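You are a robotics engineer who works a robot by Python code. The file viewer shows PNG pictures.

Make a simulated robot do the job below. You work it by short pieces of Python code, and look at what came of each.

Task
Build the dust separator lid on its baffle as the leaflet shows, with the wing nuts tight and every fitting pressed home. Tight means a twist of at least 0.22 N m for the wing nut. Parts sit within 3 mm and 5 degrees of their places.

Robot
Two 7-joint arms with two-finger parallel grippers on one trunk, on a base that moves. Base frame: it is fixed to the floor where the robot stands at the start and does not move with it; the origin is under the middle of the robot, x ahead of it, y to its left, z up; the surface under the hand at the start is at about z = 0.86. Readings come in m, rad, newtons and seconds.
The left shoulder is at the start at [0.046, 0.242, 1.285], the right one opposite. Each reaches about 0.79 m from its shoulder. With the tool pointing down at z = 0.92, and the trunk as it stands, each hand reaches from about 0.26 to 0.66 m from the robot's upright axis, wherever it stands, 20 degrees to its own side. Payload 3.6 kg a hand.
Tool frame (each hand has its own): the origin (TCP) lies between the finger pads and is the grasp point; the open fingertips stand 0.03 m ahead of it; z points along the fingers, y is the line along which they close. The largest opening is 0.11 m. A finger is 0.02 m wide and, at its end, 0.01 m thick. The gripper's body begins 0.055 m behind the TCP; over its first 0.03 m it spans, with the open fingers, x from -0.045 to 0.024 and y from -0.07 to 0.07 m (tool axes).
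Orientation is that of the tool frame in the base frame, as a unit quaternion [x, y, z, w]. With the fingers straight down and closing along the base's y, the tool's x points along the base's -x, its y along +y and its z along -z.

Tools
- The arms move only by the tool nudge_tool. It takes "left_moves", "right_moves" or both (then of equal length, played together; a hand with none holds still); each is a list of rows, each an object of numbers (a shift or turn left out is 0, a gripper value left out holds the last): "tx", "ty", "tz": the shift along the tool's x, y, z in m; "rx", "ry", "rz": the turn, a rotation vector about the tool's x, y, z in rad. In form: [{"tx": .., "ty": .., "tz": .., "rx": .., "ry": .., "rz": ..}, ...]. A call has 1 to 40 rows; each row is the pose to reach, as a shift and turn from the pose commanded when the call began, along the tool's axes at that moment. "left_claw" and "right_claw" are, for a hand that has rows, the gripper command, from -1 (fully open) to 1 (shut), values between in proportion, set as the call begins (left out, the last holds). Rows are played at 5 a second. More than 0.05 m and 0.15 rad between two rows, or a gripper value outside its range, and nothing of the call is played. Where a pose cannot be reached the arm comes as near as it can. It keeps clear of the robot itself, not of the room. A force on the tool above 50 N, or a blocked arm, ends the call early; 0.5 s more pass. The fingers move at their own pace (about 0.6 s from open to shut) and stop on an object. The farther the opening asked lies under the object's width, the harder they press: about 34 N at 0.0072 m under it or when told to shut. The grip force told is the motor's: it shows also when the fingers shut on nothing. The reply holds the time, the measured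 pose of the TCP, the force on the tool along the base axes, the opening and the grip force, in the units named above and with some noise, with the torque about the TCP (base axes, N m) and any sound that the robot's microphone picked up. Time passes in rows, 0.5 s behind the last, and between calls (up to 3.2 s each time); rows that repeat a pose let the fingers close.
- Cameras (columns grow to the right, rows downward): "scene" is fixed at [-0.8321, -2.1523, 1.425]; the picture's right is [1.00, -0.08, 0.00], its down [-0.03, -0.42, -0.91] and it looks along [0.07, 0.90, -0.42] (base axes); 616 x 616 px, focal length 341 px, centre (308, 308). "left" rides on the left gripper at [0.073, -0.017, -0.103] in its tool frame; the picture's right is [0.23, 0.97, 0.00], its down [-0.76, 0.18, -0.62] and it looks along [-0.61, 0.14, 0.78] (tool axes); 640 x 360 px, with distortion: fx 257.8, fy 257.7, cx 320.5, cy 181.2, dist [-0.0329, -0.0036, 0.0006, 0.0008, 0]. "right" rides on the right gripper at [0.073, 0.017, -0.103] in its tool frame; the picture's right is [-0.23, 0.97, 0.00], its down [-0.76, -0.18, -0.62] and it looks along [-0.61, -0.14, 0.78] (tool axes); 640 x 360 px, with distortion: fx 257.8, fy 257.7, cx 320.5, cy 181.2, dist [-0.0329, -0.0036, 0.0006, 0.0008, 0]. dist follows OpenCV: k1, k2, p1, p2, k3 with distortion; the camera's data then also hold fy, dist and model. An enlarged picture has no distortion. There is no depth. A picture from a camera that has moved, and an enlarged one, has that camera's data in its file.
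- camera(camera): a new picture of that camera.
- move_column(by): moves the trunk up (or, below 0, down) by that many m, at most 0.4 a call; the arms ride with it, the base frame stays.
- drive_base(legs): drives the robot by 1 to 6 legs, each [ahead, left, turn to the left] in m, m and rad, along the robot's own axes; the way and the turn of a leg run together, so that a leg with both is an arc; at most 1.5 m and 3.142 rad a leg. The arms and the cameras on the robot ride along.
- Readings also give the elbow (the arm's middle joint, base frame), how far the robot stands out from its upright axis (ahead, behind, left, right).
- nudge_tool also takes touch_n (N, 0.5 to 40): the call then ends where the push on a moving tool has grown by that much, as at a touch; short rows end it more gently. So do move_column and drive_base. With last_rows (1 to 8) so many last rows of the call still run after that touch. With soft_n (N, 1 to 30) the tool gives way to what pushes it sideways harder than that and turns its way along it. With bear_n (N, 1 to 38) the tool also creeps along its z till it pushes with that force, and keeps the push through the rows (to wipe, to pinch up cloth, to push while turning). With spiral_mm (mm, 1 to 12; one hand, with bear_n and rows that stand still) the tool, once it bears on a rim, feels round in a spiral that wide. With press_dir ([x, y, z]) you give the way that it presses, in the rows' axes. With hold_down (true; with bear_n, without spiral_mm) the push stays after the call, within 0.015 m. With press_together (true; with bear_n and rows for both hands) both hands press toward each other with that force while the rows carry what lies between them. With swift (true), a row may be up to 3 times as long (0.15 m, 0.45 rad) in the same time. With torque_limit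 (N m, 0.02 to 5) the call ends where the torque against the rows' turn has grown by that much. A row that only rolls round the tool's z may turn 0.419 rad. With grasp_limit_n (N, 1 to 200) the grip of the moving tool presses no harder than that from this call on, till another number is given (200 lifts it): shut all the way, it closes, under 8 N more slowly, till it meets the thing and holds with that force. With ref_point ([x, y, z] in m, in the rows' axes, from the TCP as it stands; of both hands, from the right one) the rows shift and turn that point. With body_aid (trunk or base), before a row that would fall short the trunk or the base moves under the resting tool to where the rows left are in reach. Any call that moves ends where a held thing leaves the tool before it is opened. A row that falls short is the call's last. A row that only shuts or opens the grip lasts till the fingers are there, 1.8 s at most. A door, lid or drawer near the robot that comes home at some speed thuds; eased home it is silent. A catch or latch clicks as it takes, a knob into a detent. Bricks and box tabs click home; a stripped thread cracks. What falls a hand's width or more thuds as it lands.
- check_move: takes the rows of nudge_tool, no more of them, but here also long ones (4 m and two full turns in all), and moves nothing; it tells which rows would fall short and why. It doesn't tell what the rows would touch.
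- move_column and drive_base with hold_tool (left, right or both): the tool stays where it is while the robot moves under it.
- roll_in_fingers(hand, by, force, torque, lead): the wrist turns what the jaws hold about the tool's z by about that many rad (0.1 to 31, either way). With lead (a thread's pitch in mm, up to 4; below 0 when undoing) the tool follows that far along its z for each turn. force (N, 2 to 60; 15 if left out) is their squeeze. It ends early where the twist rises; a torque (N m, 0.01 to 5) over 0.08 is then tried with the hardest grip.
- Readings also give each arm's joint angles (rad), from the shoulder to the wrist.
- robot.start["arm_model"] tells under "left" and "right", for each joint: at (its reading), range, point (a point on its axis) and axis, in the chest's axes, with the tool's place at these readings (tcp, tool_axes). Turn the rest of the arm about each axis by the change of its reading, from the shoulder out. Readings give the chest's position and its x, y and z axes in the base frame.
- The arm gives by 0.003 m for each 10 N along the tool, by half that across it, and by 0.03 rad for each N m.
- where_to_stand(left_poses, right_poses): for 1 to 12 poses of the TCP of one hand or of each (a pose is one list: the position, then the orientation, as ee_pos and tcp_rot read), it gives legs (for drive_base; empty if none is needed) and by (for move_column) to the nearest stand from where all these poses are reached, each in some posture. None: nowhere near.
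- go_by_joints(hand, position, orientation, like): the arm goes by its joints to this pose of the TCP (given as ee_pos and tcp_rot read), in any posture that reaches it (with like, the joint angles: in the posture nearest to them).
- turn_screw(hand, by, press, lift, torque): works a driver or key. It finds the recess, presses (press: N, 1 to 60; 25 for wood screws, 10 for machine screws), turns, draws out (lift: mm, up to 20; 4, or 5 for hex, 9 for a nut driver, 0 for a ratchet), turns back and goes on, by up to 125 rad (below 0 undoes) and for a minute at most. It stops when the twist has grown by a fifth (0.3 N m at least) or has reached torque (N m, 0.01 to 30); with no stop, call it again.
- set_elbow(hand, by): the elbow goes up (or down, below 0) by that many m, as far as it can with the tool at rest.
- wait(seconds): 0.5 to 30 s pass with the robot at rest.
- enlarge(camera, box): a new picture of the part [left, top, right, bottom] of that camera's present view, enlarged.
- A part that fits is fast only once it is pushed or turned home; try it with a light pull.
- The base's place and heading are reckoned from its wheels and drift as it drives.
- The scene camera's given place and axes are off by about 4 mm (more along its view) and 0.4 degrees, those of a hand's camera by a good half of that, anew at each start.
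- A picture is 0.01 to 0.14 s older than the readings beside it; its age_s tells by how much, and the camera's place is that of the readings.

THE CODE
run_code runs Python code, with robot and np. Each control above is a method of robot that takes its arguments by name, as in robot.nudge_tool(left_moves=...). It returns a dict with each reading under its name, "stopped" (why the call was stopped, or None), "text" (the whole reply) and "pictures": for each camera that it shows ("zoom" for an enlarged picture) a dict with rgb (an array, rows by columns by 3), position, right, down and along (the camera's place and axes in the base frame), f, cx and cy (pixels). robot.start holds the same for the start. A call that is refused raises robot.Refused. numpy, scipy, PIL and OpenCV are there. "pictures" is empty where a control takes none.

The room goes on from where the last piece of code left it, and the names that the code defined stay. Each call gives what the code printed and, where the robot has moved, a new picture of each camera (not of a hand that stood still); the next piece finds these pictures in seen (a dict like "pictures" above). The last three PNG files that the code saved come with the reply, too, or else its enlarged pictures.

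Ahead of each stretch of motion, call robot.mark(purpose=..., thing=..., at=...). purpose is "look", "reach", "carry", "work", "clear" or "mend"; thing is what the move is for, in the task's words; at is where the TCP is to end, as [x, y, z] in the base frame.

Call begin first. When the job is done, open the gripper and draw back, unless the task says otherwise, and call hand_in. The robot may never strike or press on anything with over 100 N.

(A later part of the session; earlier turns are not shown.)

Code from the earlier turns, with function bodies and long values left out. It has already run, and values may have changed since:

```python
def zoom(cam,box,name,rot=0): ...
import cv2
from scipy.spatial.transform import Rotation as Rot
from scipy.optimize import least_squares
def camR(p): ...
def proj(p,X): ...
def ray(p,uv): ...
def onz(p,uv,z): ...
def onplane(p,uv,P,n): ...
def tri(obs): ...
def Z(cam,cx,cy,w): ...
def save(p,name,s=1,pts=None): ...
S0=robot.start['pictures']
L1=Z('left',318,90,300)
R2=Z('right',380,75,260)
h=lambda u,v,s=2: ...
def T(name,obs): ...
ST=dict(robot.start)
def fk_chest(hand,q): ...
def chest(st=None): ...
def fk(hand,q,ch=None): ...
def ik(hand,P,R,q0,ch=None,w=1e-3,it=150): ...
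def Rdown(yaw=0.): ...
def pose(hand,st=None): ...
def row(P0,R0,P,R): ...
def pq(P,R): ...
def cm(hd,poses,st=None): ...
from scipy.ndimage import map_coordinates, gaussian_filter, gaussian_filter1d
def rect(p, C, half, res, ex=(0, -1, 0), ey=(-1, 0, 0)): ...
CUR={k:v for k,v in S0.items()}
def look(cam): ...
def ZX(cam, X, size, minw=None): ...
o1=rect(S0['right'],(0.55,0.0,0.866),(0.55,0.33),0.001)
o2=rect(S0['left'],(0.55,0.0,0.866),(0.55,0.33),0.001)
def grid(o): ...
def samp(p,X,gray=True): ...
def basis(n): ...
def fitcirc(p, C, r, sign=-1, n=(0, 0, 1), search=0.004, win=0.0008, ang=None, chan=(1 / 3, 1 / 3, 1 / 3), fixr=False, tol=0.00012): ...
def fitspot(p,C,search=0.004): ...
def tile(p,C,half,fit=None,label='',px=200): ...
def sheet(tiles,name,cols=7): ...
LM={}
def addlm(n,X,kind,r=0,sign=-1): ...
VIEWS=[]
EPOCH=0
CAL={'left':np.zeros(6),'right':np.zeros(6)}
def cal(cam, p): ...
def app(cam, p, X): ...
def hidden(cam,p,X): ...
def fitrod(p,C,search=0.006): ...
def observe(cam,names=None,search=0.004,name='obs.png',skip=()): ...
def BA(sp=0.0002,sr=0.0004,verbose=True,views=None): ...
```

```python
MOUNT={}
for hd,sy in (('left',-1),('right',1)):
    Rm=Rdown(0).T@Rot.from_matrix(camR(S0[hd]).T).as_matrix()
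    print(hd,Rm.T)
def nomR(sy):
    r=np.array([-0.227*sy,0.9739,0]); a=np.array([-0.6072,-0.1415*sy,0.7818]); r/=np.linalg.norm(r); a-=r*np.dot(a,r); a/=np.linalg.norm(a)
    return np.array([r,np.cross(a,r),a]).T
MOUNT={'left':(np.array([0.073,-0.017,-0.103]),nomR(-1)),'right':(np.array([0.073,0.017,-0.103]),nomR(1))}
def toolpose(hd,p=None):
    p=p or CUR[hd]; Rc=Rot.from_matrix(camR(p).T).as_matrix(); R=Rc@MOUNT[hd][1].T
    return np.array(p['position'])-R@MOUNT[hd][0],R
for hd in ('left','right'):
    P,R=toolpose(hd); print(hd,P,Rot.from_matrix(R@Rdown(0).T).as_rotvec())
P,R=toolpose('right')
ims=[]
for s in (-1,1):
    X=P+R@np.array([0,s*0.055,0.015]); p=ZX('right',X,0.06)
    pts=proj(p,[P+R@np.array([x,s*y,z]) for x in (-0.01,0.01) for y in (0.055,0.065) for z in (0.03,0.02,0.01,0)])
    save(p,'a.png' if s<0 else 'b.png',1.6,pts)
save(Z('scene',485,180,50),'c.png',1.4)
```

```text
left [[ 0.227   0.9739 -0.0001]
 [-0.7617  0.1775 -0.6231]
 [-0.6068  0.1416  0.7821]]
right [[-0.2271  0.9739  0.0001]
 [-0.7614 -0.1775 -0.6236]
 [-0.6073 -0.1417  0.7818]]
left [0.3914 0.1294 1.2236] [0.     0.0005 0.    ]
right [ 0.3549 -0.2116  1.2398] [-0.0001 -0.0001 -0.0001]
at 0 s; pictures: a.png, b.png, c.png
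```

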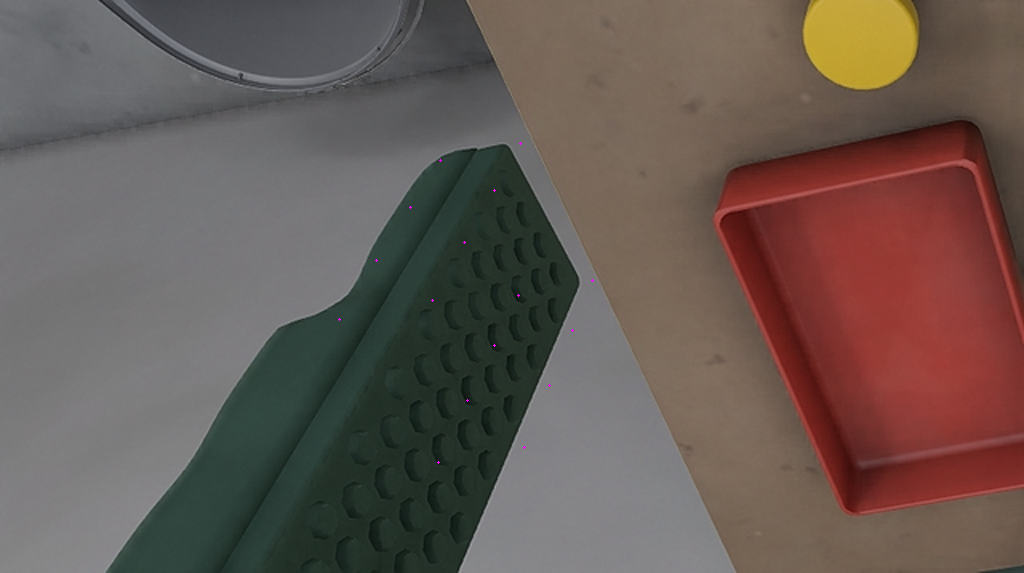

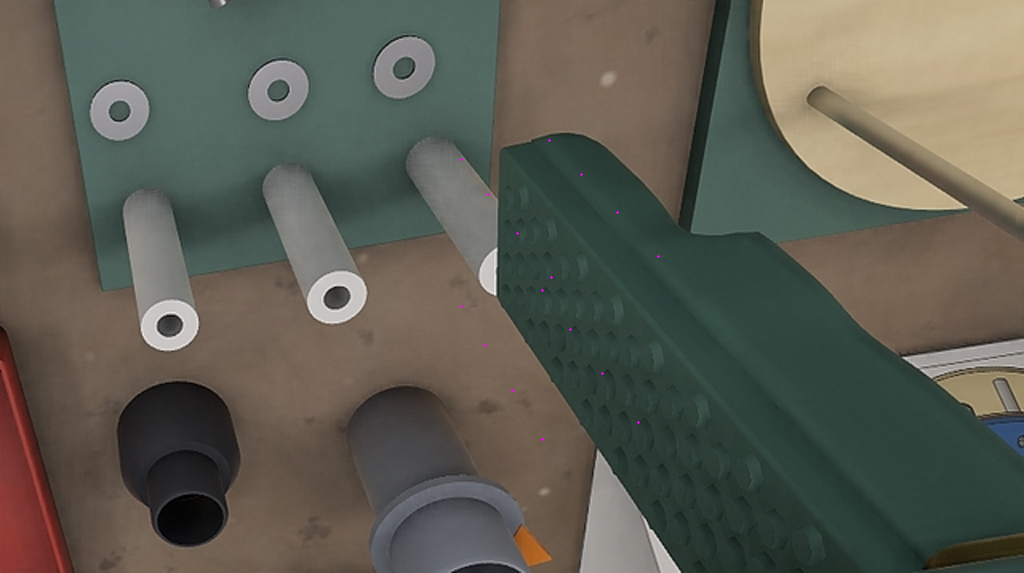

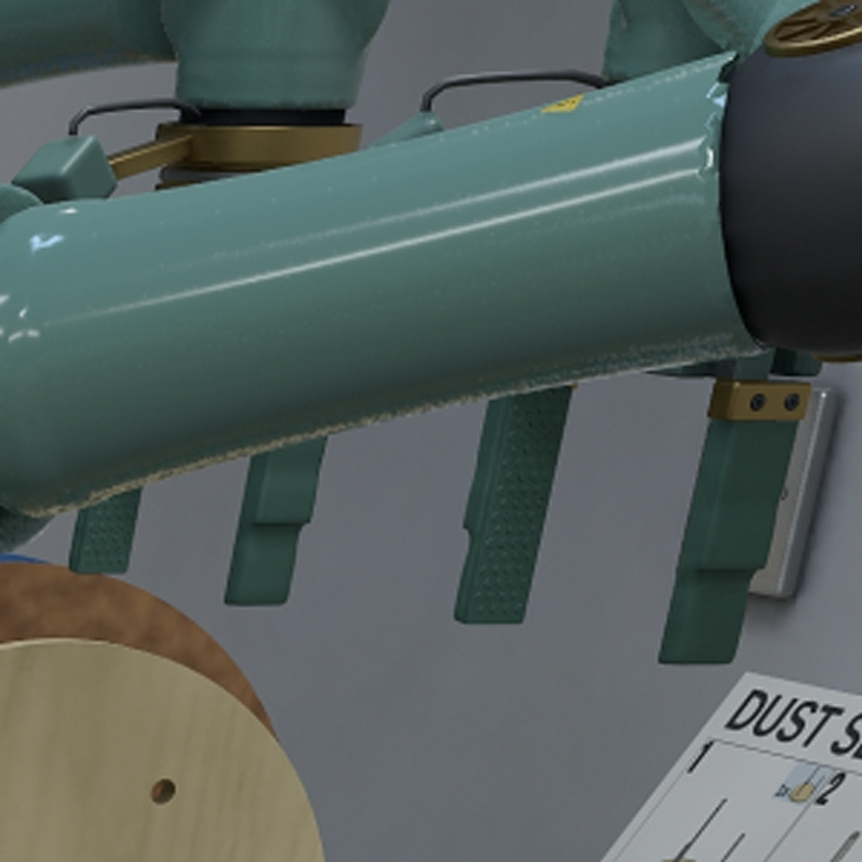

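```python
from scipy.spatial.transform import Slerp
CMD={hd:(toolpose(hd)[0].copy(),Rdown(0)) for hd in ('left','right')}
LOG=[]
def claw(w): return float(np.clip(1-2*w/0.11,-1,1))
def dense(start,wps,blend=0.03):
    Ps=[np.array(start[0],float)]+[np.array(w[0],float) for w in wps]; Rs=[start[1]]+[w[1] for w in wps]
    n=len(Ps); L=[max(np.linalg.norm(Ps[i+1]-Ps[i]),0.25*Rot.from_matrix(Rs[i].T@Rs[i+1]).magnitude(),1e-6) for i in range(n-1)]
    s=np.r_[0,np.cumsum(L)]; sl=Slerp(s,Rot.from_matrix(np.array(Rs)))
    u=np.linspace(0,s[-1],400); lin=lambda t:np.stack([np.interp(t,s,[p[k] for p in Ps]) for k in range(3)],-1)
    P=lin(u); Q=sl(np.clip(u,0,s[-1])).as_matrix()
    for i in range(1,n-1):
        b=min(blend,L[i-1]*0.49,L[i]*0.49)
        if b<1e-4: continue
        a,c=lin(s[i]-b),lin(s[i]+b); ra=Rot.from_matrix(Rs[i].T@sl(s[i]-b).as_matrix()).as_rotvec(); rc=Rot.from_matrix(Rs[i].T@sl(s[i]+b).as_matrix()).as_rotvec()
        for k in np.where(np.abs(u-s[i])<b)[0]:
            t=(u[k]-s[i]+b)/(2*b); P[k]=(1-t)**2*a+2*t*(1-t)*Ps[i]+t*t*c; Q[k]=Rs[i]@Rot.from_rotvec((1-t)**2*ra+t*t*rc).as_matrix()
    return P,Q
def plan(start,wps,v=0.04,w=0.12,blend=0.03,n=None,ease=True):
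    P,Q=dense(start,wps,blend)
    d=np.maximum(np.linalg.norm(np.diff(P,axis=0),axis=1)/v,Rot.from_matrix(np.transpose(Q[:-1],(0,2,1))@Q[1:]).magnitude()/w)
    c=np.r_[0,np.cumsum(d)]; T=c[-1]
    N=n or max(int(np.ceil(T+(2 if ease else 0))),2 if ease else 1)
    vel=np.ones(N)
    if ease and N>=4: vel[0]=vel[-1]=0.3; vel[1]=vel[-2]=0.75
    t=np.cumsum(vel)/vel.sum()*T; k=np.interp(t,c+np.arange(len(c))*1e-12,np.arange(len(c))); out=[]
    for kk in k:
        i=min(int(kk),len(c)-2); f=kk-i
        out.append((P[i]*(1-f)+P[i+1]*f,Q[i]@Rot.from_rotvec(f*Rot.from_matrix(Q[i].T@Q[i+1]).as_rotvec()).as_matrix()))
    out[-1]=(np.array(wps[-1][0],float),wps[-1][1]); return out
def upd(r,moved=()):
    global ST
    ST=dict(ST); ST.update({k:v for k,v in r.items() if k!='pictures'})
    for k,p in r.get('pictures',{}).items():
        if k in CUR: CUR[k]=p
def rep(hd):
    P,R=toolpose(hd,look(hd)); Pc,Rc=CMD[hd]
    print(hd,'pos',P,'err mm',((P-Pc)*1000).round(1),'mrad',(1000*Rot.from_matrix(R@Rc.T).as_rotvec()).round(1),'| ee-cam',((pose(hd)[0]-P)*1000).round(1),'| F',ST[hd+'_wrist_force'],'M',ST[hd+'_moment'],'w',ST[hd+'_width'],'g',ST[hd+'_finger_force'],'q',np.round(ST[hd+'_joint angles'],2))
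    LOG.append((hd,P,R,Pc,Rc,pose(hd)))
def extra(r):
    std=('time_s','left_','right_','trunk travel','robot x','stands out','chest ','at ')
    s=[l for l in r['text'].split('\n') if not l.startswith(std)]
    if s or r['stopped']: print('>>',r['stopped'],s)
def play(left=None,right=None,lw=None,rw=None,quiet=False,**kw):
    a={}
    for hd,ps,wd in (('left',left,lw),('right',right,rw)):
        if ps is None: continue
        a[hd+'_moves']=[row(*CMD[hd],P,R) for P,R in ps]
        if wd is not None: a[hd+'_claw']=claw(wd)
    r=robot.nudge_tool(**a,**kw); upd(r); extra(r)
    for hd,ps in (('left',left),('right',right)):
        if ps is None: continue
        CMD[hd]=(np.array(ps[-1][0],float),ps[-1][1])
        if not quiet: rep(hd)
    return r
def chk(hd,ps):
    t=robot.check_move(**{hd+'_moves':[row(*CMD[hd],P,R) for P,R in ps]})['text']; 
    ok=t.startswith('every row')
    if not ok: print(t)
    return ok
def go(hd,wps,width=None,v=0.04,w=0.12,blend=0.03,hold=0,check=True,ease=True,**kw):
    ps=plan(CMD[hd],wps,v,w,blend,ease=ease); ps+=[ps[-1]]*hold
    if check and not chk(hd,ps[:40]): raise RuntimeError('out of reach')
    for i in range(0,len(ps),40):
        r=play(**{hd:ps[i:i+40],hd[0]+'w':width},**kw)
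        if r['stopped']: break
    return r
def mark(p,t,at): robot.mark(purpose=p,thing=t,at=[float(x) for x in at])
S1=LM['S1']['X']
tgt=np.array([S1[0],S1[1],1.03])
mark('reach','spacer',S1+[0,0,0.003])
r=go('left',[(tgt+[-0.01,0.02,0.08],Rdown(0.)),(tgt,Rdown(0.))],width=0.045,blend=0.06)
print(r['text'])
observe('left',name='a.png'); BA()
```

```text
>> None ["left joints allow a turn about the tool's z of: [0.524, -5.76]"]
left pos [ 0.4977 -0.0717  1.0268] err mm [-1.7  1.  -3.2] mrad [ 2.4  3.9 -1.1] | ee-cam [ 3.1 -2.   0.3] | F [0.8, 0.1, -0.5] M [-0.01, 0.0, 0.0] w 0.0454 g 0.1 q [ 1.58 -0.13 -1.7   1.   -2.1   1.73 -2.54]
time_s: 2.5
left_ee_pos: [0.5008, -0.0737, 1.0271]
left_tcp_rot: [0.0, 1.0, 0.0, -0.001]
left_wrist_force: [0.8, 0.1, -0.5]
left_moment: [-0.01, 0.0, 0.0]
left_width: 0.0454
left_finger_force: 0.1
left_joint angles: [1.576, -0.129, -1.695, 1.0, -2.096, 1.728, -2.538]
left_elbow: [0.3521, 0.1721, 1.2573]
right_ee_pos: [0.3534, -0.2118, 1.2399]
right_tcp_rot: [0.001, 1.0, 0.0, -0.001]
right_wrist_force: [0.0, 0.8, -0.7]
right_moment: [0.0, -0.01, 0.01]
right_width: 0.1099
right_finger_force: 0.2
right_joint angles: [2.007, 0.913, -1.464, 2.135, -1.957, 2.22, -2.656]
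right_elbow: [0.2466, -0.4707, 1.3584]
left joints allow a turn about the tool's z of: [0.524, -5.76]
trunk travel left (down, up): [-0.4, 0.363]
robot x, y, heading: [-0.001, 0.0036, 0.001]
stands out: [0.557, 0.281, 0.302, 0.536]
chest position: [0.0273, -0.0007, 1.2832]
chest axes: [[0.9972, 0.0, -0.0752], [0.0, 1.0, 0.0], [0.0752, 0.0, 0.9972]]
view 2 left ['W1', 'W2', 'S1', 'S2', 'S3', 'P2']
cost 12.153087581464536
L [ 0.9526  2.4378 -1.9598  3.5289  1.727   7.2109] [1.7908 1.78   1.7716 1.8343 1.2486 1.6968]
R [-1.1291 -1.874   1.9816  7.5799  0.9691  4.2891] [1.7826 1.7907 1.7809 1.8166 1.5786 2.0244]
right rms 0.08 {} [-0.01 -0.01  0.01  0.08  0.01  0.04]
left rms 0.08 {} [ 0.11 -0.18  0.05  0.16  0.16  0.2 ]
left rms 0.07 {} [-0.1   0.19 -0.06 -0.13 -0.14 -0.13]
W1 [ 0.4568 -0.0823  0.8718] [1.88 1.81 1.87]
W2 [ 0.4543 -0.1317  0.8717] [1.86 1.81 1.88]
W3 [ 0.4477 -0.1952  0.8717] [1.85 1.82 1.88]
S1 [ 0.4994 -0.0725  0.9694] [1.84 1.8  1.83]
S2 [ 0.4965 -0.1321  0.9696] [1.83 1.79 1.84]
S3 [ 0.4939 -0.1918  0.9694] [1.82 1.8  1.84]
N1 [ 0.3853 -0.0809  0.88  ] [1.87 1.8  1.86]
N2 [ 0.4067 -0.1368  0.88  ] [1.85 1.81 1.87]
N3 [ 0.3364 -0.1572  0.88  ] [1.84 1.81 1.88]
A [0.3691 0.1424 1.032 ] [1.91 1.83 1.89]
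B [0.5019 0.0728 1.032 ] [1.9  1.82 1.87]
C [0.516  0.2273 1.032 ] [2.06 1.88 1.89]
P1 [0.4012 0.0079 0.8617] [1.93 1.82 1.92]
at 2 s; pictures: scene, left, a.png
```

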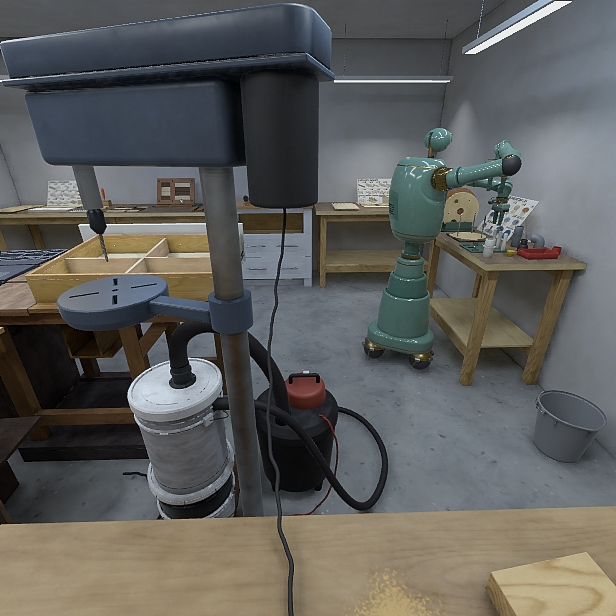

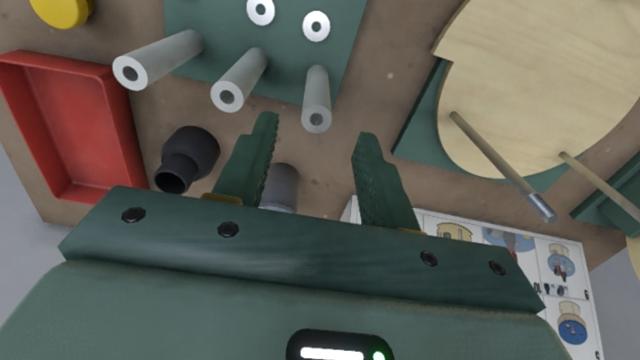

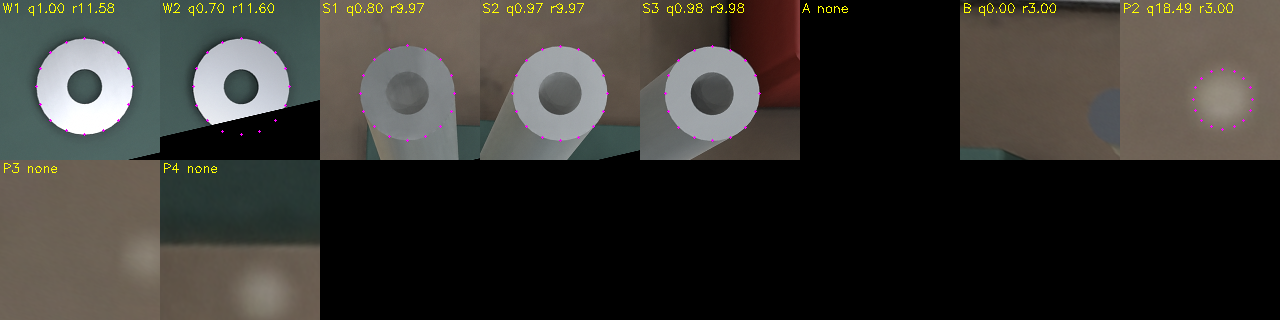

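```python
for nm,p in (('reply',r['pictures'].get('left')),('seen',seen['left']),('cur',look('left'))):
    if p is None: continue
    P,R=toolpose('left',p); print(nm,P,(1000*Rot.from_matrix(R@Rdown(0).T).as_rotvec()).round(1),p['age_s'],p['position'])
print(r['pictures'].keys())
P,R=toolpose('right',look('right')); print(P,(1000*Rot.from_matrix(R@Rdown(0).T).as_rotvec()).round(1))
for hd in ('left','right'):
    p,R,_,_=fk(hd,ST[hd+'_joint angles']); print(hd,p,(1000*Rot.from_matrix(R@Rdown(0).T).as_rotvec()).round(1))
print(r['left_ee_pos'],r['left_tcp_rot'])
```

```text
seen [ 0.4977 -0.0717  1.0268] [ 2.4  3.9 -1.1] 0.024 [ 0.4251 -0.0889  1.13  ]
cur [ 0.4977 -0.0717  1.0268] [ 2.4  3.9 -1.1] 0.024 [ 0.4251 -0.0889  1.13  ]
dict_keys([])
[ 0.3549 -0.2115  1.2401] [-0.2  0.3  0. ]
left [ 0.4986 -0.0738  1.0287] [0.8 1.  0.4]
right [ 0.3526 -0.2117  1.2404] [ 0.3 -1.   1.2]
[0.5008, -0.0737, 1.0271] [0.0, 1.0, 0.0, -0.001]
at 2 s; pictures: none, as the robot has not moved
```

```python
VIEWS.pop()
observe('left',name='a.png')
VIEWS[0]['ee']=pose('right',robot.start); VIEWS[1]['ee']=pose('left',robot.start); VIEWS[2]['ee']=pose('left')
import copy
def eeviews(Vs):
    out=[]
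    for v in Vs:
        w=dict(v); P,R=v['ee']; m=MOUNT[v['cam']]; w['pos']=P+R@m[0]; w['R']=R@m[1]; out.append(w)
    return out
print('--- camera poses'); BA()
print('--- ee poses'); BA(views=eeviews(VIEWS),sr=0.0007)
```

```text
view 2 left ['W1', 'W2', 'S1', 'S2', 'S3', 'B', 'P2', 'P3', 'P4']
--- camera poses
cost 15.131732960942916
L [ 1.1988  2.2158 -1.9401  3.4772  1.3201  6.5257] [1.7798 1.7793 1.7659 1.7268 1.2148 1.6064]
R [-1.2232 -1.7632  2.1342  8.1285  1.0752  4.1824] [1.7759 1.7881 1.774  1.7815 1.4778 1.9573]
right rms 0.07 {} [-0.01 -0.01  0.01  0.08  0.01  0.04]
left rms 0.12 {'P4': np.float64(0.41)} [ 0.15 -0.21  0.08  0.22  0.21  0.36]
left rms 0.17 {} [-0.14  0.22 -0.09 -0.18 -0.19 -0.29]
W1 [ 0.4567 -0.0823  0.8717] [1.88 1.8  1.87]
W2 [ 0.4542 -0.1318  0.8716] [1.86 1.8  1.87]
W3 [ 0.4476 -0.1953  0.8716] [1.85 1.82 1.88]
S1 [ 0.4992 -0.0724  0.9693] [1.84 1.8  1.83]
S2 [ 0.4964 -0.1321  0.9694] [1.82 1.79 1.84]
S3 [ 0.4938 -0.1919  0.9693] [1.82 1.8  1.84]
N1 [ 0.3852 -0.0809  0.8799] [1.87 1.8  1.86]
N2 [ 0.4066 -0.1369  0.8799] [1.85 1.8  1.86]
N3 [ 0.3363 -0.1572  0.8799] [1.84 1.81 1.87]
A [0.369  0.1425 1.0314] [1.9  1.82 1.86]
B [0.5021 0.0729 1.0314] [1.88 1.82 1.84]
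C [0.516  0.2275 1.0314] [2.03 1.86 1.86]
P1 [0.4011 0.0078 0.8617] [1.92 1.81 1.9 ]
--- ee poses
cost 7.096693621132011
L [ 2.5876  1.1029 -1.8903 -2.1348 -0.8951 -0.1889] [1.7807 1.7789 1.7675 1.737  1.3295 1.707 ]
R [-2.1295 -0.2936  2.355  -0.7713  2.0407 -1.7384] [1.776  1.7874 1.7747 1.827  1.6238 2.0239]
right rms 0.05 {} [-0.01 -0.    0.02 -0.02  0.06 -0.05]
left rms 0.09 {} [-0.06  0.1  -0.04 -0.55 -0.53 -0.3 ]
left rms 0.13 {} [ 0.08 -0.09  0.02  0.49  0.5   0.29]
W1 [ 0.4606 -0.0842  0.8685] [1.88 1.81 1.89]
W2 [ 0.4583 -0.1342  0.8685] [1.87 1.81 1.89]
W3 [ 0.4519 -0.1983  0.8686] [1.85 1.83 1.89]
S1 [ 0.5027 -0.0734  0.9674] [1.84 1.8  1.84]
S2 [ 0.5004 -0.1338  0.9674] [1.83 1.8  1.84]
S3 [ 0.498  -0.1943  0.9674] [1.82 1.81 1.84]
N1 [ 0.3884 -0.083   0.8764] [1.87 1.8  1.88]
N2 [ 0.4103 -0.1394  0.8765] [1.86 1.81 1.88]
N3 [ 0.3393 -0.1602  0.8764] [1.85 1.81 1.89]
A [0.37   0.1426 1.0295] [1.9  1.82 1.86]
B [0.5044 0.0732 1.0295] [1.88 1.82 1.84]
C [0.5172 0.2286 1.0295] [2.03 1.86 1.86]
P1 [0.4041 0.0064 0.8584] [1.92 1.82 1.93]
at 2 s; pictures: a.png
```

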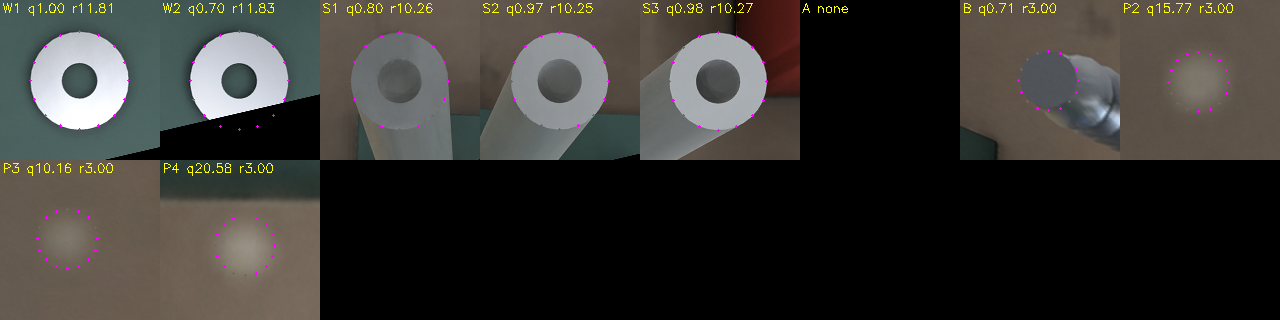

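```python
P,R=toolpose('left'); w=ST['left_width']
for s,nm in ((-1,'a.png'),(1,'b.png')):
    X=P+R@np.array([0,s*w/2,0.02]); p=ZX('left',X,0.035)
    pts=proj(p,[P+R@np.array([x,s*(w/2+y),z]) for x in (-0.01,0.01) for y in (0,0.01) for z in (0.03,0.02,0.01,0)])
    save(p,nm,2,pts); print(pts[[0,8]]*2)
    globals()['FL%d'%(s+1)]=p
```

```text
[[639.6449 425.8239]
 [691.5781  90.1937]]
[[557.2769 408.1437]
 [676.4704  88.8041]]
at 2 s; pictures: a.png, b.png
```

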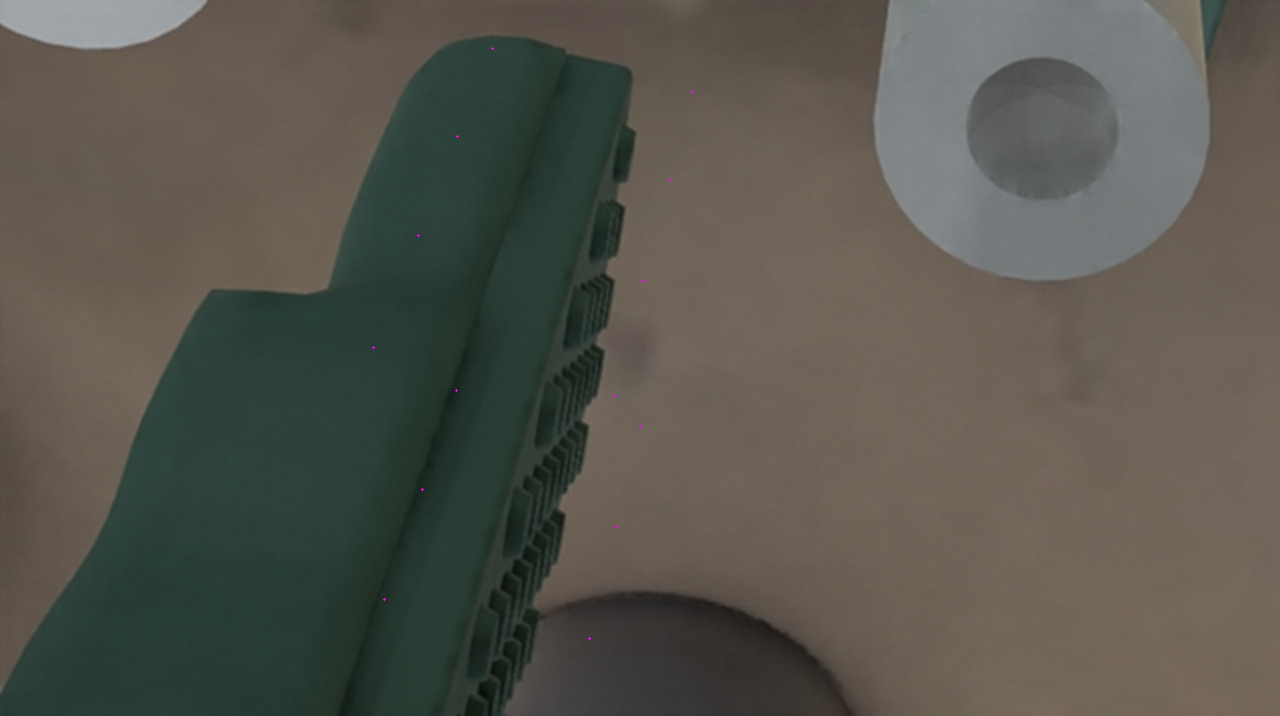

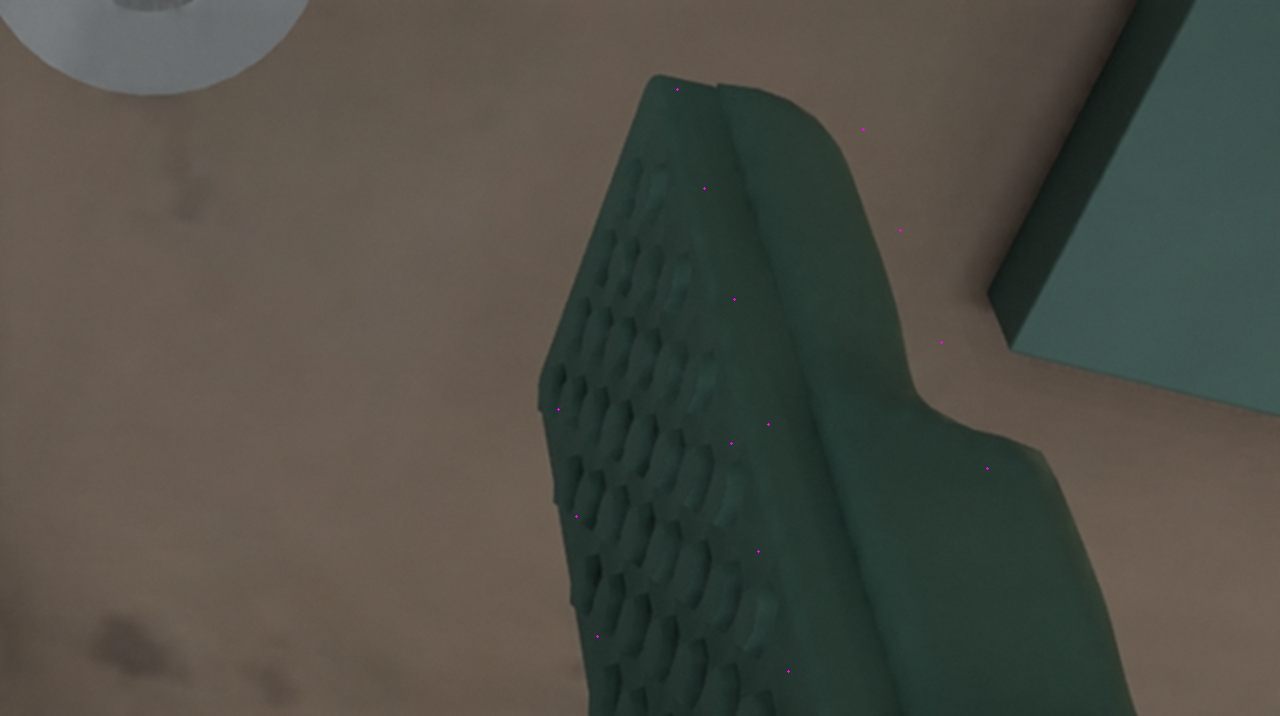

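```python
_obs=observe
def observe(cam,*a,**k):
    v=_obs(cam,*a,**k); v['ee']=pose(cam); v['q']=np.array(ST[cam+'_joint angles']); return v
def extra(r):
    std=('time_s','left_','right_','trunk travel','robot x','stands out','chest ','at ','left joints allow','right joints allow')
    s=[l for l in r['text'].split('\n') if not l.startswith(std)]
    if s or r['stopped']: print('>>',r['stopped'],s)
def rel(hd,d,R=None): return (CMD[hd][0]+np.array(d,float),CMD[hd][1] if R is None else R)
def grip(hd,w=0.0,n=1,**kw): return play(**{hd:[CMD[hd]]*n,hd[0]+'w':w},**kw)
go('left',[rel('left',(0.0017,0.0002,-0.0555))],v=0.02)
grip('left',0.0)
P,R=toolpose('left')
save(ZX('left',P+R@np.array([0,0,0.04]),0.12),'a.png',1.5)
```

```text
left pos [ 0.5004 -0.0734  0.9742] err mm [-0.8 -0.9 -0.3] mrad [-1.  -0.7 -0.1] | ee-cam [-0.2 -1.1 -0.2] | F [-0.1, 0.2, -0.2] M [0.01, 0.02, 0.02] w 0.0454 g 0.1 q [ 1.47 -0.16 -1.73  0.91 -2.11  1.63 -2.54]
left pos [ 0.5006 -0.0737  0.9739] err mm [-0.6 -1.1 -0.6] mrad [-0.6 -0.1 -0.1] | ee-cam [-0.2 -1.1 -0.3] | F [-0.4, 0.8, 0.2] M [0.0, -0.03, -0.06] w 0.0195 g 33.8 q [ 1.47 -0.17 -1.73  0.91 -2.11  1.63 -2.54]
at 5 s; pictures: scene, left, a.png
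```

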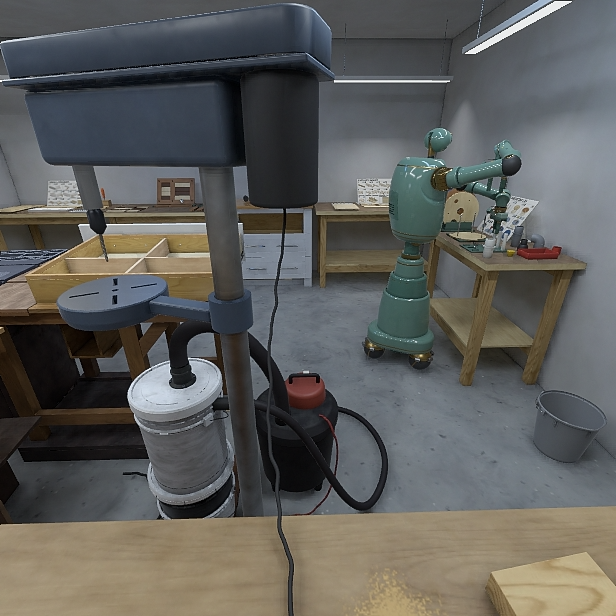

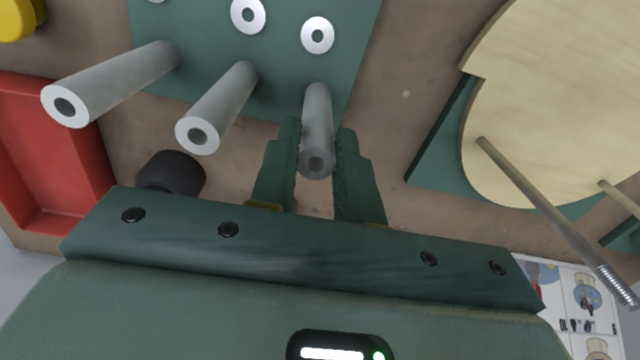

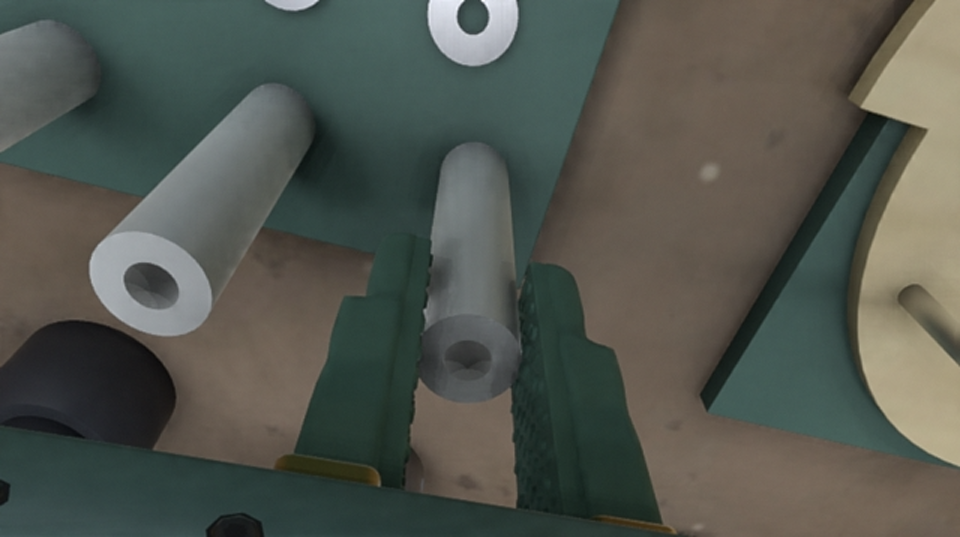

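```python
LM['S1']['on']=False
BA(verbose=False)
observe('left',name='a.png',search=0.005)
print('--- camera poses'); BA()
print('--- ee poses'); BA(views=eeviews(VIEWS),sr=0.0007)
print('--- loose'); BA(sp=0.0015,sr=0.002)
print(ST['time_s'],ST['chest position'],ST['chest axes'],ST['robot x, y, heading'],ST['left_tcp_rot'])
```

```text
view 3 left ['W1', 'W2', 'S2', 'S3', 'P2']
--- camera poses
cost 47.4601349669646
L [ 1.4086  2.2668 -2.0948 -0.9773 -0.6413  5.7665] [1.7767 1.7765 1.7636 1.5469 1.1367 1.5735]
R [-1.1404 -1.6356  1.6549  3.6571  0.2559  4.8106] [1.7705 1.7854 1.7708 1.6357 1.3965 1.9236]
right rms 0.07 {} [-0.01 -0.01  0.01  0.04  0.    0.05]
left rms 0.05 {} [ 0.08 -0.22  0.09  0.18  0.13  0.29]
left rms 0.14 {} [-0.69  0.98  0.   -0.74 -0.55 -0.53]
left rms 0.09 {} [ 0.62 -0.74 -0.11  0.56  0.41  0.3 ]
W1 [ 0.4588 -0.0829  0.8724] [1.85 1.79 1.83]
W2 [ 0.4563 -0.1324  0.8723] [1.83 1.79 1.84]
W3 [ 0.4496 -0.1959  0.8724] [1.82 1.8  1.84]
S2 [ 0.498  -0.1326  0.9705] [1.8  1.78 1.81]
S3 [ 0.4954 -0.1925  0.9704] [1.8  1.79 1.81]
N1 [ 0.3872 -0.0814  0.8804] [1.84 1.79 1.83]
N2 [ 0.4086 -0.1374  0.8804] [1.83 1.79 1.83]
N3 [ 0.3382 -0.1577  0.8804] [1.82 1.8  1.84]
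A [0.3703 0.1422 1.0322] [1.89 1.81 1.84]
B [0.5035 0.0725 1.0322] [1.87 1.81 1.82]
C [0.5175 0.2272 1.0322] [2.01 1.84 1.84]
P1 [0.4032 0.0073 0.8624] [1.89 1.8  1.86]
--- ee poses
cost 24.958598461232466
L [ 2.1938  1.0211 -1.8145 -1.109  -1.7431  0.7437] [1.7778 1.7776 1.765  1.6267 1.2918 1.6943]
R [-1.7414 -0.2446  2.2704  0.6312  0.6244 -0.9967] [1.7722 1.7865 1.7725 1.7283 1.5625 2.0181]
right rms 0.06 {} [-0.01 -0.    0.01  0.02  0.02 -0.03]
left rms 0.08 {} [-0.17  0.11 -0.05 -0.55 -1.04 -0.28]
left rms 0.13 {} [ 0.16 -0.23 -0.56  1.26  0.83  0.74]
left rms 0.18 {} [ 0.02  0.13  0.6  -0.75  0.15 -0.44]
W1 [ 0.4595 -0.0846  0.8699] [1.86 1.8  1.84]
W2 [ 0.4572 -0.1344  0.8699] [1.84 1.8  1.85]
W3 [ 0.4507 -0.1983  0.87  ] [1.83 1.81 1.85]
S2 [ 0.4992 -0.1341  0.9685] [1.81 1.79 1.81]
S3 [ 0.4968 -0.1944  0.9685] [1.8  1.79 1.81]
N1 [ 0.3876 -0.0833  0.8778] [1.85 1.79 1.84]
N2 [ 0.4093 -0.1396  0.8779] [1.83 1.8  1.84]
N3 [ 0.3385 -0.1602  0.8779] [1.82 1.8  1.85]
A [0.3698 0.1418 1.03  ] [1.89 1.81 1.85]
B [0.5038 0.0723 1.03  ] [1.87 1.81 1.83]
C [0.5167 0.2272 1.03  ] [2.02 1.84 1.85]
P1 [0.4034 0.0058 0.8597] [1.9  1.81 1.88]
--- loose
cost 4.106296536089791
L [ 1.2261  1.4606 -1.1815 -0.1072 -0.1021  1.1141] [1.9508 1.9266 1.9623 2.1911 2.2119 2.5058]
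R [-1.3151 -1.0158  1.5926  2.722   1.0027  0.747 ] [1.9726 1.9439 1.9725 2.4231 2.4859 2.6628]
right rms 0.03 {} [-0.47 -0.37  0.57  0.68  0.25  0.19]
left rms 0.04 {} [ 0.61 -0.62  0.08  0.08 -0.3   0.69]
left rms 0.06 {} [-0.69  1.63 -0.39 -0.69 -0.39 -0.82]
left rms 0.02 {} [ 0.52 -0.49 -0.12  0.58  0.66  0.41]
W1 [ 0.459  -0.0836  0.8711] [2.15 2.02 2.78]
W2 [ 0.4567 -0.1331  0.871 ] [2.15 2.03 2.78]
W3 [ 0.4503 -0.1968  0.8711] [2.15 2.09 2.79]
S2 [ 0.4986 -0.133   0.9692] [2.17 2.02 2.44]
S3 [ 0.4962 -0.1931  0.9692] [2.18 2.08 2.43]
N1 [ 0.3873 -0.0823  0.879 ] [2.07 2.   2.74]
N2 [ 0.409  -0.1384  0.8791] [2.09 2.01 2.74]
N3 [ 0.3385 -0.159   0.879 ] [2.06 2.02 2.75]
A [0.3696 0.1418 1.0311] [2.11 2.35 2.29]
B [0.5031 0.0726 1.0311] [2.22 2.2  2.28]
C [0.5162 0.2271 1.0311] [2.42 2.67 2.29]
P1 [0.403  0.0066 0.8611] [2.12 2.08 2.85]
4.8 [0.0272, -0.0008, 1.2832] [[0.9972, 0.0, -0.0751], [0.0, 1.0, 0.0001], [0.0751, -0.0001, 0.9972]] [-0.001, 0.0036, 0.001] [0.0, 1.0, 0.0, -0.001]
at 5 s; pictures: a.png
```

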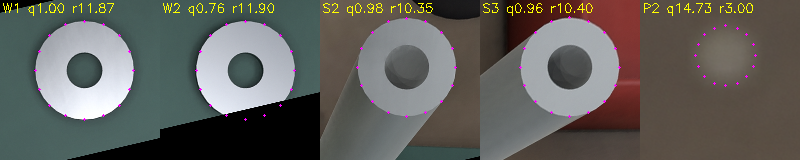

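```python
def locate(v,sp=0.0015,sr=0.002):
    # camera pose of a view from the known landmarks
    ns=[n for n in v['ob']]; X=np.array([LM[n]['X'] for n in ns]).reshape(-1,3); O=np.array([v['ob'][n] for n in ns]).reshape(-1,2)
    sg=np.array([0.00025 if LM[n]['kind']!='c' else 0.0001 for n in ns]).reshape(-1,1)
    def ps(d):
        e=CAL[v['cam']]+d; return v['pos']+v['R']@e[:3], v['R']@Rot.from_rotvec(e[3:]).as_matrix()
    def f(d):
        pos,R=ps(d); cc=(X-pos)@R; e2=(cc[:,:2]/cc[:,2:]-O)*cc[:,2:]*(cc[:,2:]/np.linalg.norm(cc,axis=1,keepdims=True))/sg
        return np.r_[(e2/(1+(e2**2).sum(1,keepdims=True)/9)**0.35).ravel(),d[:3]/sp,d[3:]/sr]
    o=least_squares(f,np.zeros(6),x_scale=1e-3); v['cp'],v['cR']=ps(o.x); v['d']=o.x
    # true tool pose
    c=CAL[v['cam']]; Rn=v['cR']@Rot.from_rotvec(c[3:]).as_matrix().T; pn=v['cp']-Rn@c[:3]
    m=MOUNT[v['cam']]; v['tR']=Rn@m[1].T; v['tP']=pn-v['tR']@m[0]
    return v
def fix(p,v):
    q=dict(p); q['position']=v['cp']; q['right'],q['down'],q['along']=v['cR'].T; return q
def ZV(v,X,size,minw=None):
    cam=v['cam']; keep=CUR[cam]; CUR[cam]=fix(keep,v)
    try: p=ZX(cam,X,size,minw)
    finally: CUR[cam]=keep
    return None if p is None else fix(p,v)
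def tilt(R): return (1000*Rot.from_matrix(R@Rdown(np.arctan2(-R[1,0],-R[0,0])).T).as_rotvec()[:2]).round(1)
def spacer_in_hand(v,X,L=0.1):
    top=np.array([v['tP'][0],v['tP'][1],X[2]]); bot=top-[0,0,L]
    p=ZV(v,top,0.035); f1=fitcirc(p,top,0.0105,0,search=0.003)
    a0=np.arctan2(*(v['cp']-bot)[[1,0]])
    p2=ZV(v,bot,0.035); f2=fitcirc(p2,bot,0.0105,-1,search=0.003,ang=a0+np.linspace(-1.35,1.35,50),fixr=True,chan=(1,0,0))
    sheet([tile(p,top,0.016,f1,'top',300),tile(p2,bot,0.016,f2,'bot',300)],'b.png')
    t=v['tR'].T@(f1['C']-v['tP']); b=v['tR'].T@(f2['C']-v['tP'])
    print('top',t*1000,f1['r'],f1['q'],'bottom',b*1000,f2['q']); return t,b
v=locate(VIEWS[-1]); print(v['tP'],tilt(v['tR']),v['d']*1000)
ht,hb=spacer_in_hand(v,LM['S2']['X'])
C=LM['C']['X']
mark('carry','spacer',[C[0],C[1],0.99])
P0=CMD['left'][0]
go('left',[(P0+[0,0.005,0.1],Rdown(0)),((0.503,0.02,1.185),Rdown(0.2)),((C[0],C[1],1.185),Rdown(0.6))],blend=0.06)
observe('left',name='a.png',search=0.005); BA(sp=0.0015,sr=0.002)
```

```text
[ 0.5    -0.0732  0.9736] [0.  0.7] [ 0.5231 -0.4858 -0.1195  0.5795  0.6582  0.4084]
top [-1.6907 -0.9327  4.4159] 0.01047922039450542 0.7111111111111111 bottom [ -1.9292  -0.4208 104.4158] 0.98
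left pos [0.5156 0.2286 1.1836] err mm [-0.6  1.4 -1.4] mrad [-2.3 -2.4 -0.7] | ee-cam [ 1.9 -1.1  0.3] | F [-0.4, 0.0, 0.7] M [0.01, 0.02, -0.02] w 0.0195 g 33.8 q [ 1.88  0.69 -1.66  1.51 -2.06  2.01 -2.39]
view 4 left ['C', 'P3', 'P4']
cost 23.479796406664597
L [ 2.2571  1.763  -0.9977 -0.6515 -1.5209  1.7548] [1.7143 1.7932 1.903  2.0784 2.1664 2.382 ]
R [-0.6077 -1.0451  1.5143  1.9121  0.7647  0.512 ] [1.8916 1.9058 1.9034 2.3767 2.4625 2.5824]
right rms 0.04 {} [-0.22 -0.38  0.55  0.48  0.19  0.13]
left rms 0.09 {} [ 0.73 -0.58  0.38  0.13  0.53 -0.45]
left rms 0.06 {} [-0.91  1.8  -0.08 -0.82  0.51 -2.04]
left rms 0.03 {} [ 0.31 -0.27  0.33  0.81  1.07 -0.38]
left rms 2.98 {'C': np.float64(5.15)} [ 0.68 -0.31 -0.99 -0.28 -2.48  3.31]
W1 [ 0.4598 -0.0828  0.8708] [1.95 1.81 2.61]
W2 [ 0.4574 -0.1324  0.8707] [1.96 1.87 2.62]
W3 [ 0.451  -0.1962  0.8708] [1.99 1.98 2.62]
S2 [ 0.4993 -0.1322  0.969 ] [2.01 1.87 2.33]
S3 [ 0.4969 -0.1923  0.969 ] [2.03 1.97 2.33]
N1 [ 0.388  -0.0815  0.8786] [1.84 1.77 2.59]
N2 [ 0.4097 -0.1376  0.8787] [1.89 1.85 2.59]
N3 [ 0.3391 -0.1583  0.8787] [1.83 1.86 2.6 ]
A [0.3701 0.1429 1.0308] [1.82 1.88 2.23]
B [0.5038 0.0736 1.0308] [2.   1.85 2.21]
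C [0.517  0.2283 1.0307] [2.15 2.12 2.23]
P1 [0.4037 0.0075 0.8608] [1.87 1.76 2.68]
at 8 s; pictures: scene, left, b.png, a.png
```

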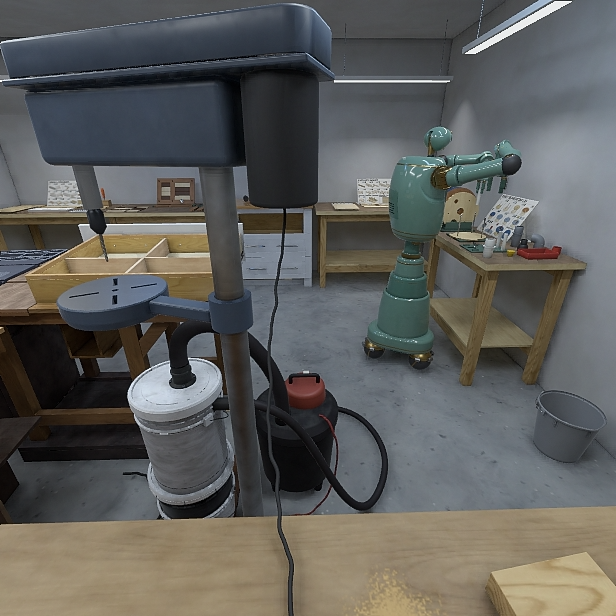

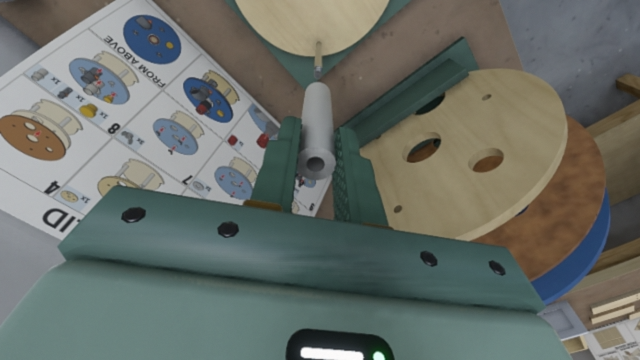

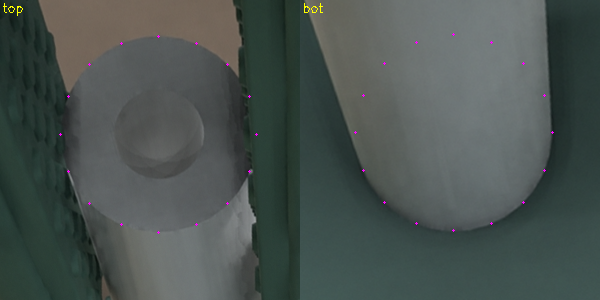

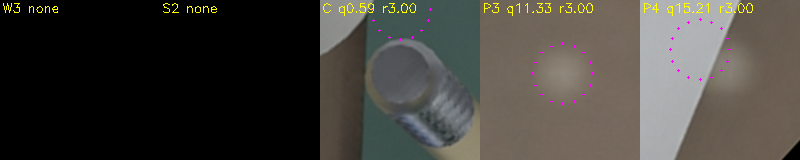

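```python
def fitrod(p,C,search=0.006):
    res=0.0001; half=search+0.005
    im=rect(p,C,half,res).astype(np.float32); n=im.shape[0]//2
    im=cv2.GaussianBlur(im,(0,0),1.2)
    yy,xx=np.mgrid[-40:41,-40:41]; rr=np.hypot(xx,yy)
    K=(rr<=25).astype(np.float32); K/=K.sum()
    m=cv2.filter2D(im,-1,K); v=(cv2.filter2D(im*im,-1,K)-m*m).sum(2); sd=np.sqrt(np.maximum(v,0))
    K2=((rr>=33)&(rr<=38)).astype(np.float32); K2/=K2.sum()
    out=np.sqrt(np.maximum((cv2.filter2D(im*im,-1,K2)-2*m*cv2.filter2D(im,-1,K2)+m*m).sum(2),0))
    col=(m.max(2)-m.min(2))/(m.mean(2)+5)
    sc=out/(sd+3)*(col<0.17)*(m[...,2]>=m[...,0]-3)
    k=int(search/res); sub=sc[n-k:n+k+1,n-k:n+k+1]; v,u=np.unravel_index(sub.argmax(),sub.shape)
    C1=np.array(C)+np.array([-(v-k)*res,-(u-k)*res,0])
    f=fitcirc(p,C1,0.003,0,search=0,win=0.0004,fixr=True)
    if f and sub.max()<2: f['q']=0.
    return f
VIEWS.pop(); BA(sp=0.0015,sr=0.002,verbose=False)
v=observe('left',name='a.png',search=0.003,skip=('P4',)); locate(v); VC=v
pl=Z('left',110,85,130); save(pl['rgb'][::-1,::-1],'b.png',2)
pl2=Z('left',160,55,130); save(pl2['rgb'][::-1,::-1],'c.png',2)
DISC1=[fix(Z('left',470,150,280),v),fix(Z('left',540,220,200),v),fix(CUR['left'],v)]
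```

```text
view 4 left ['P3']
at 8 s; pictures: a.png, b.png, c.png
```

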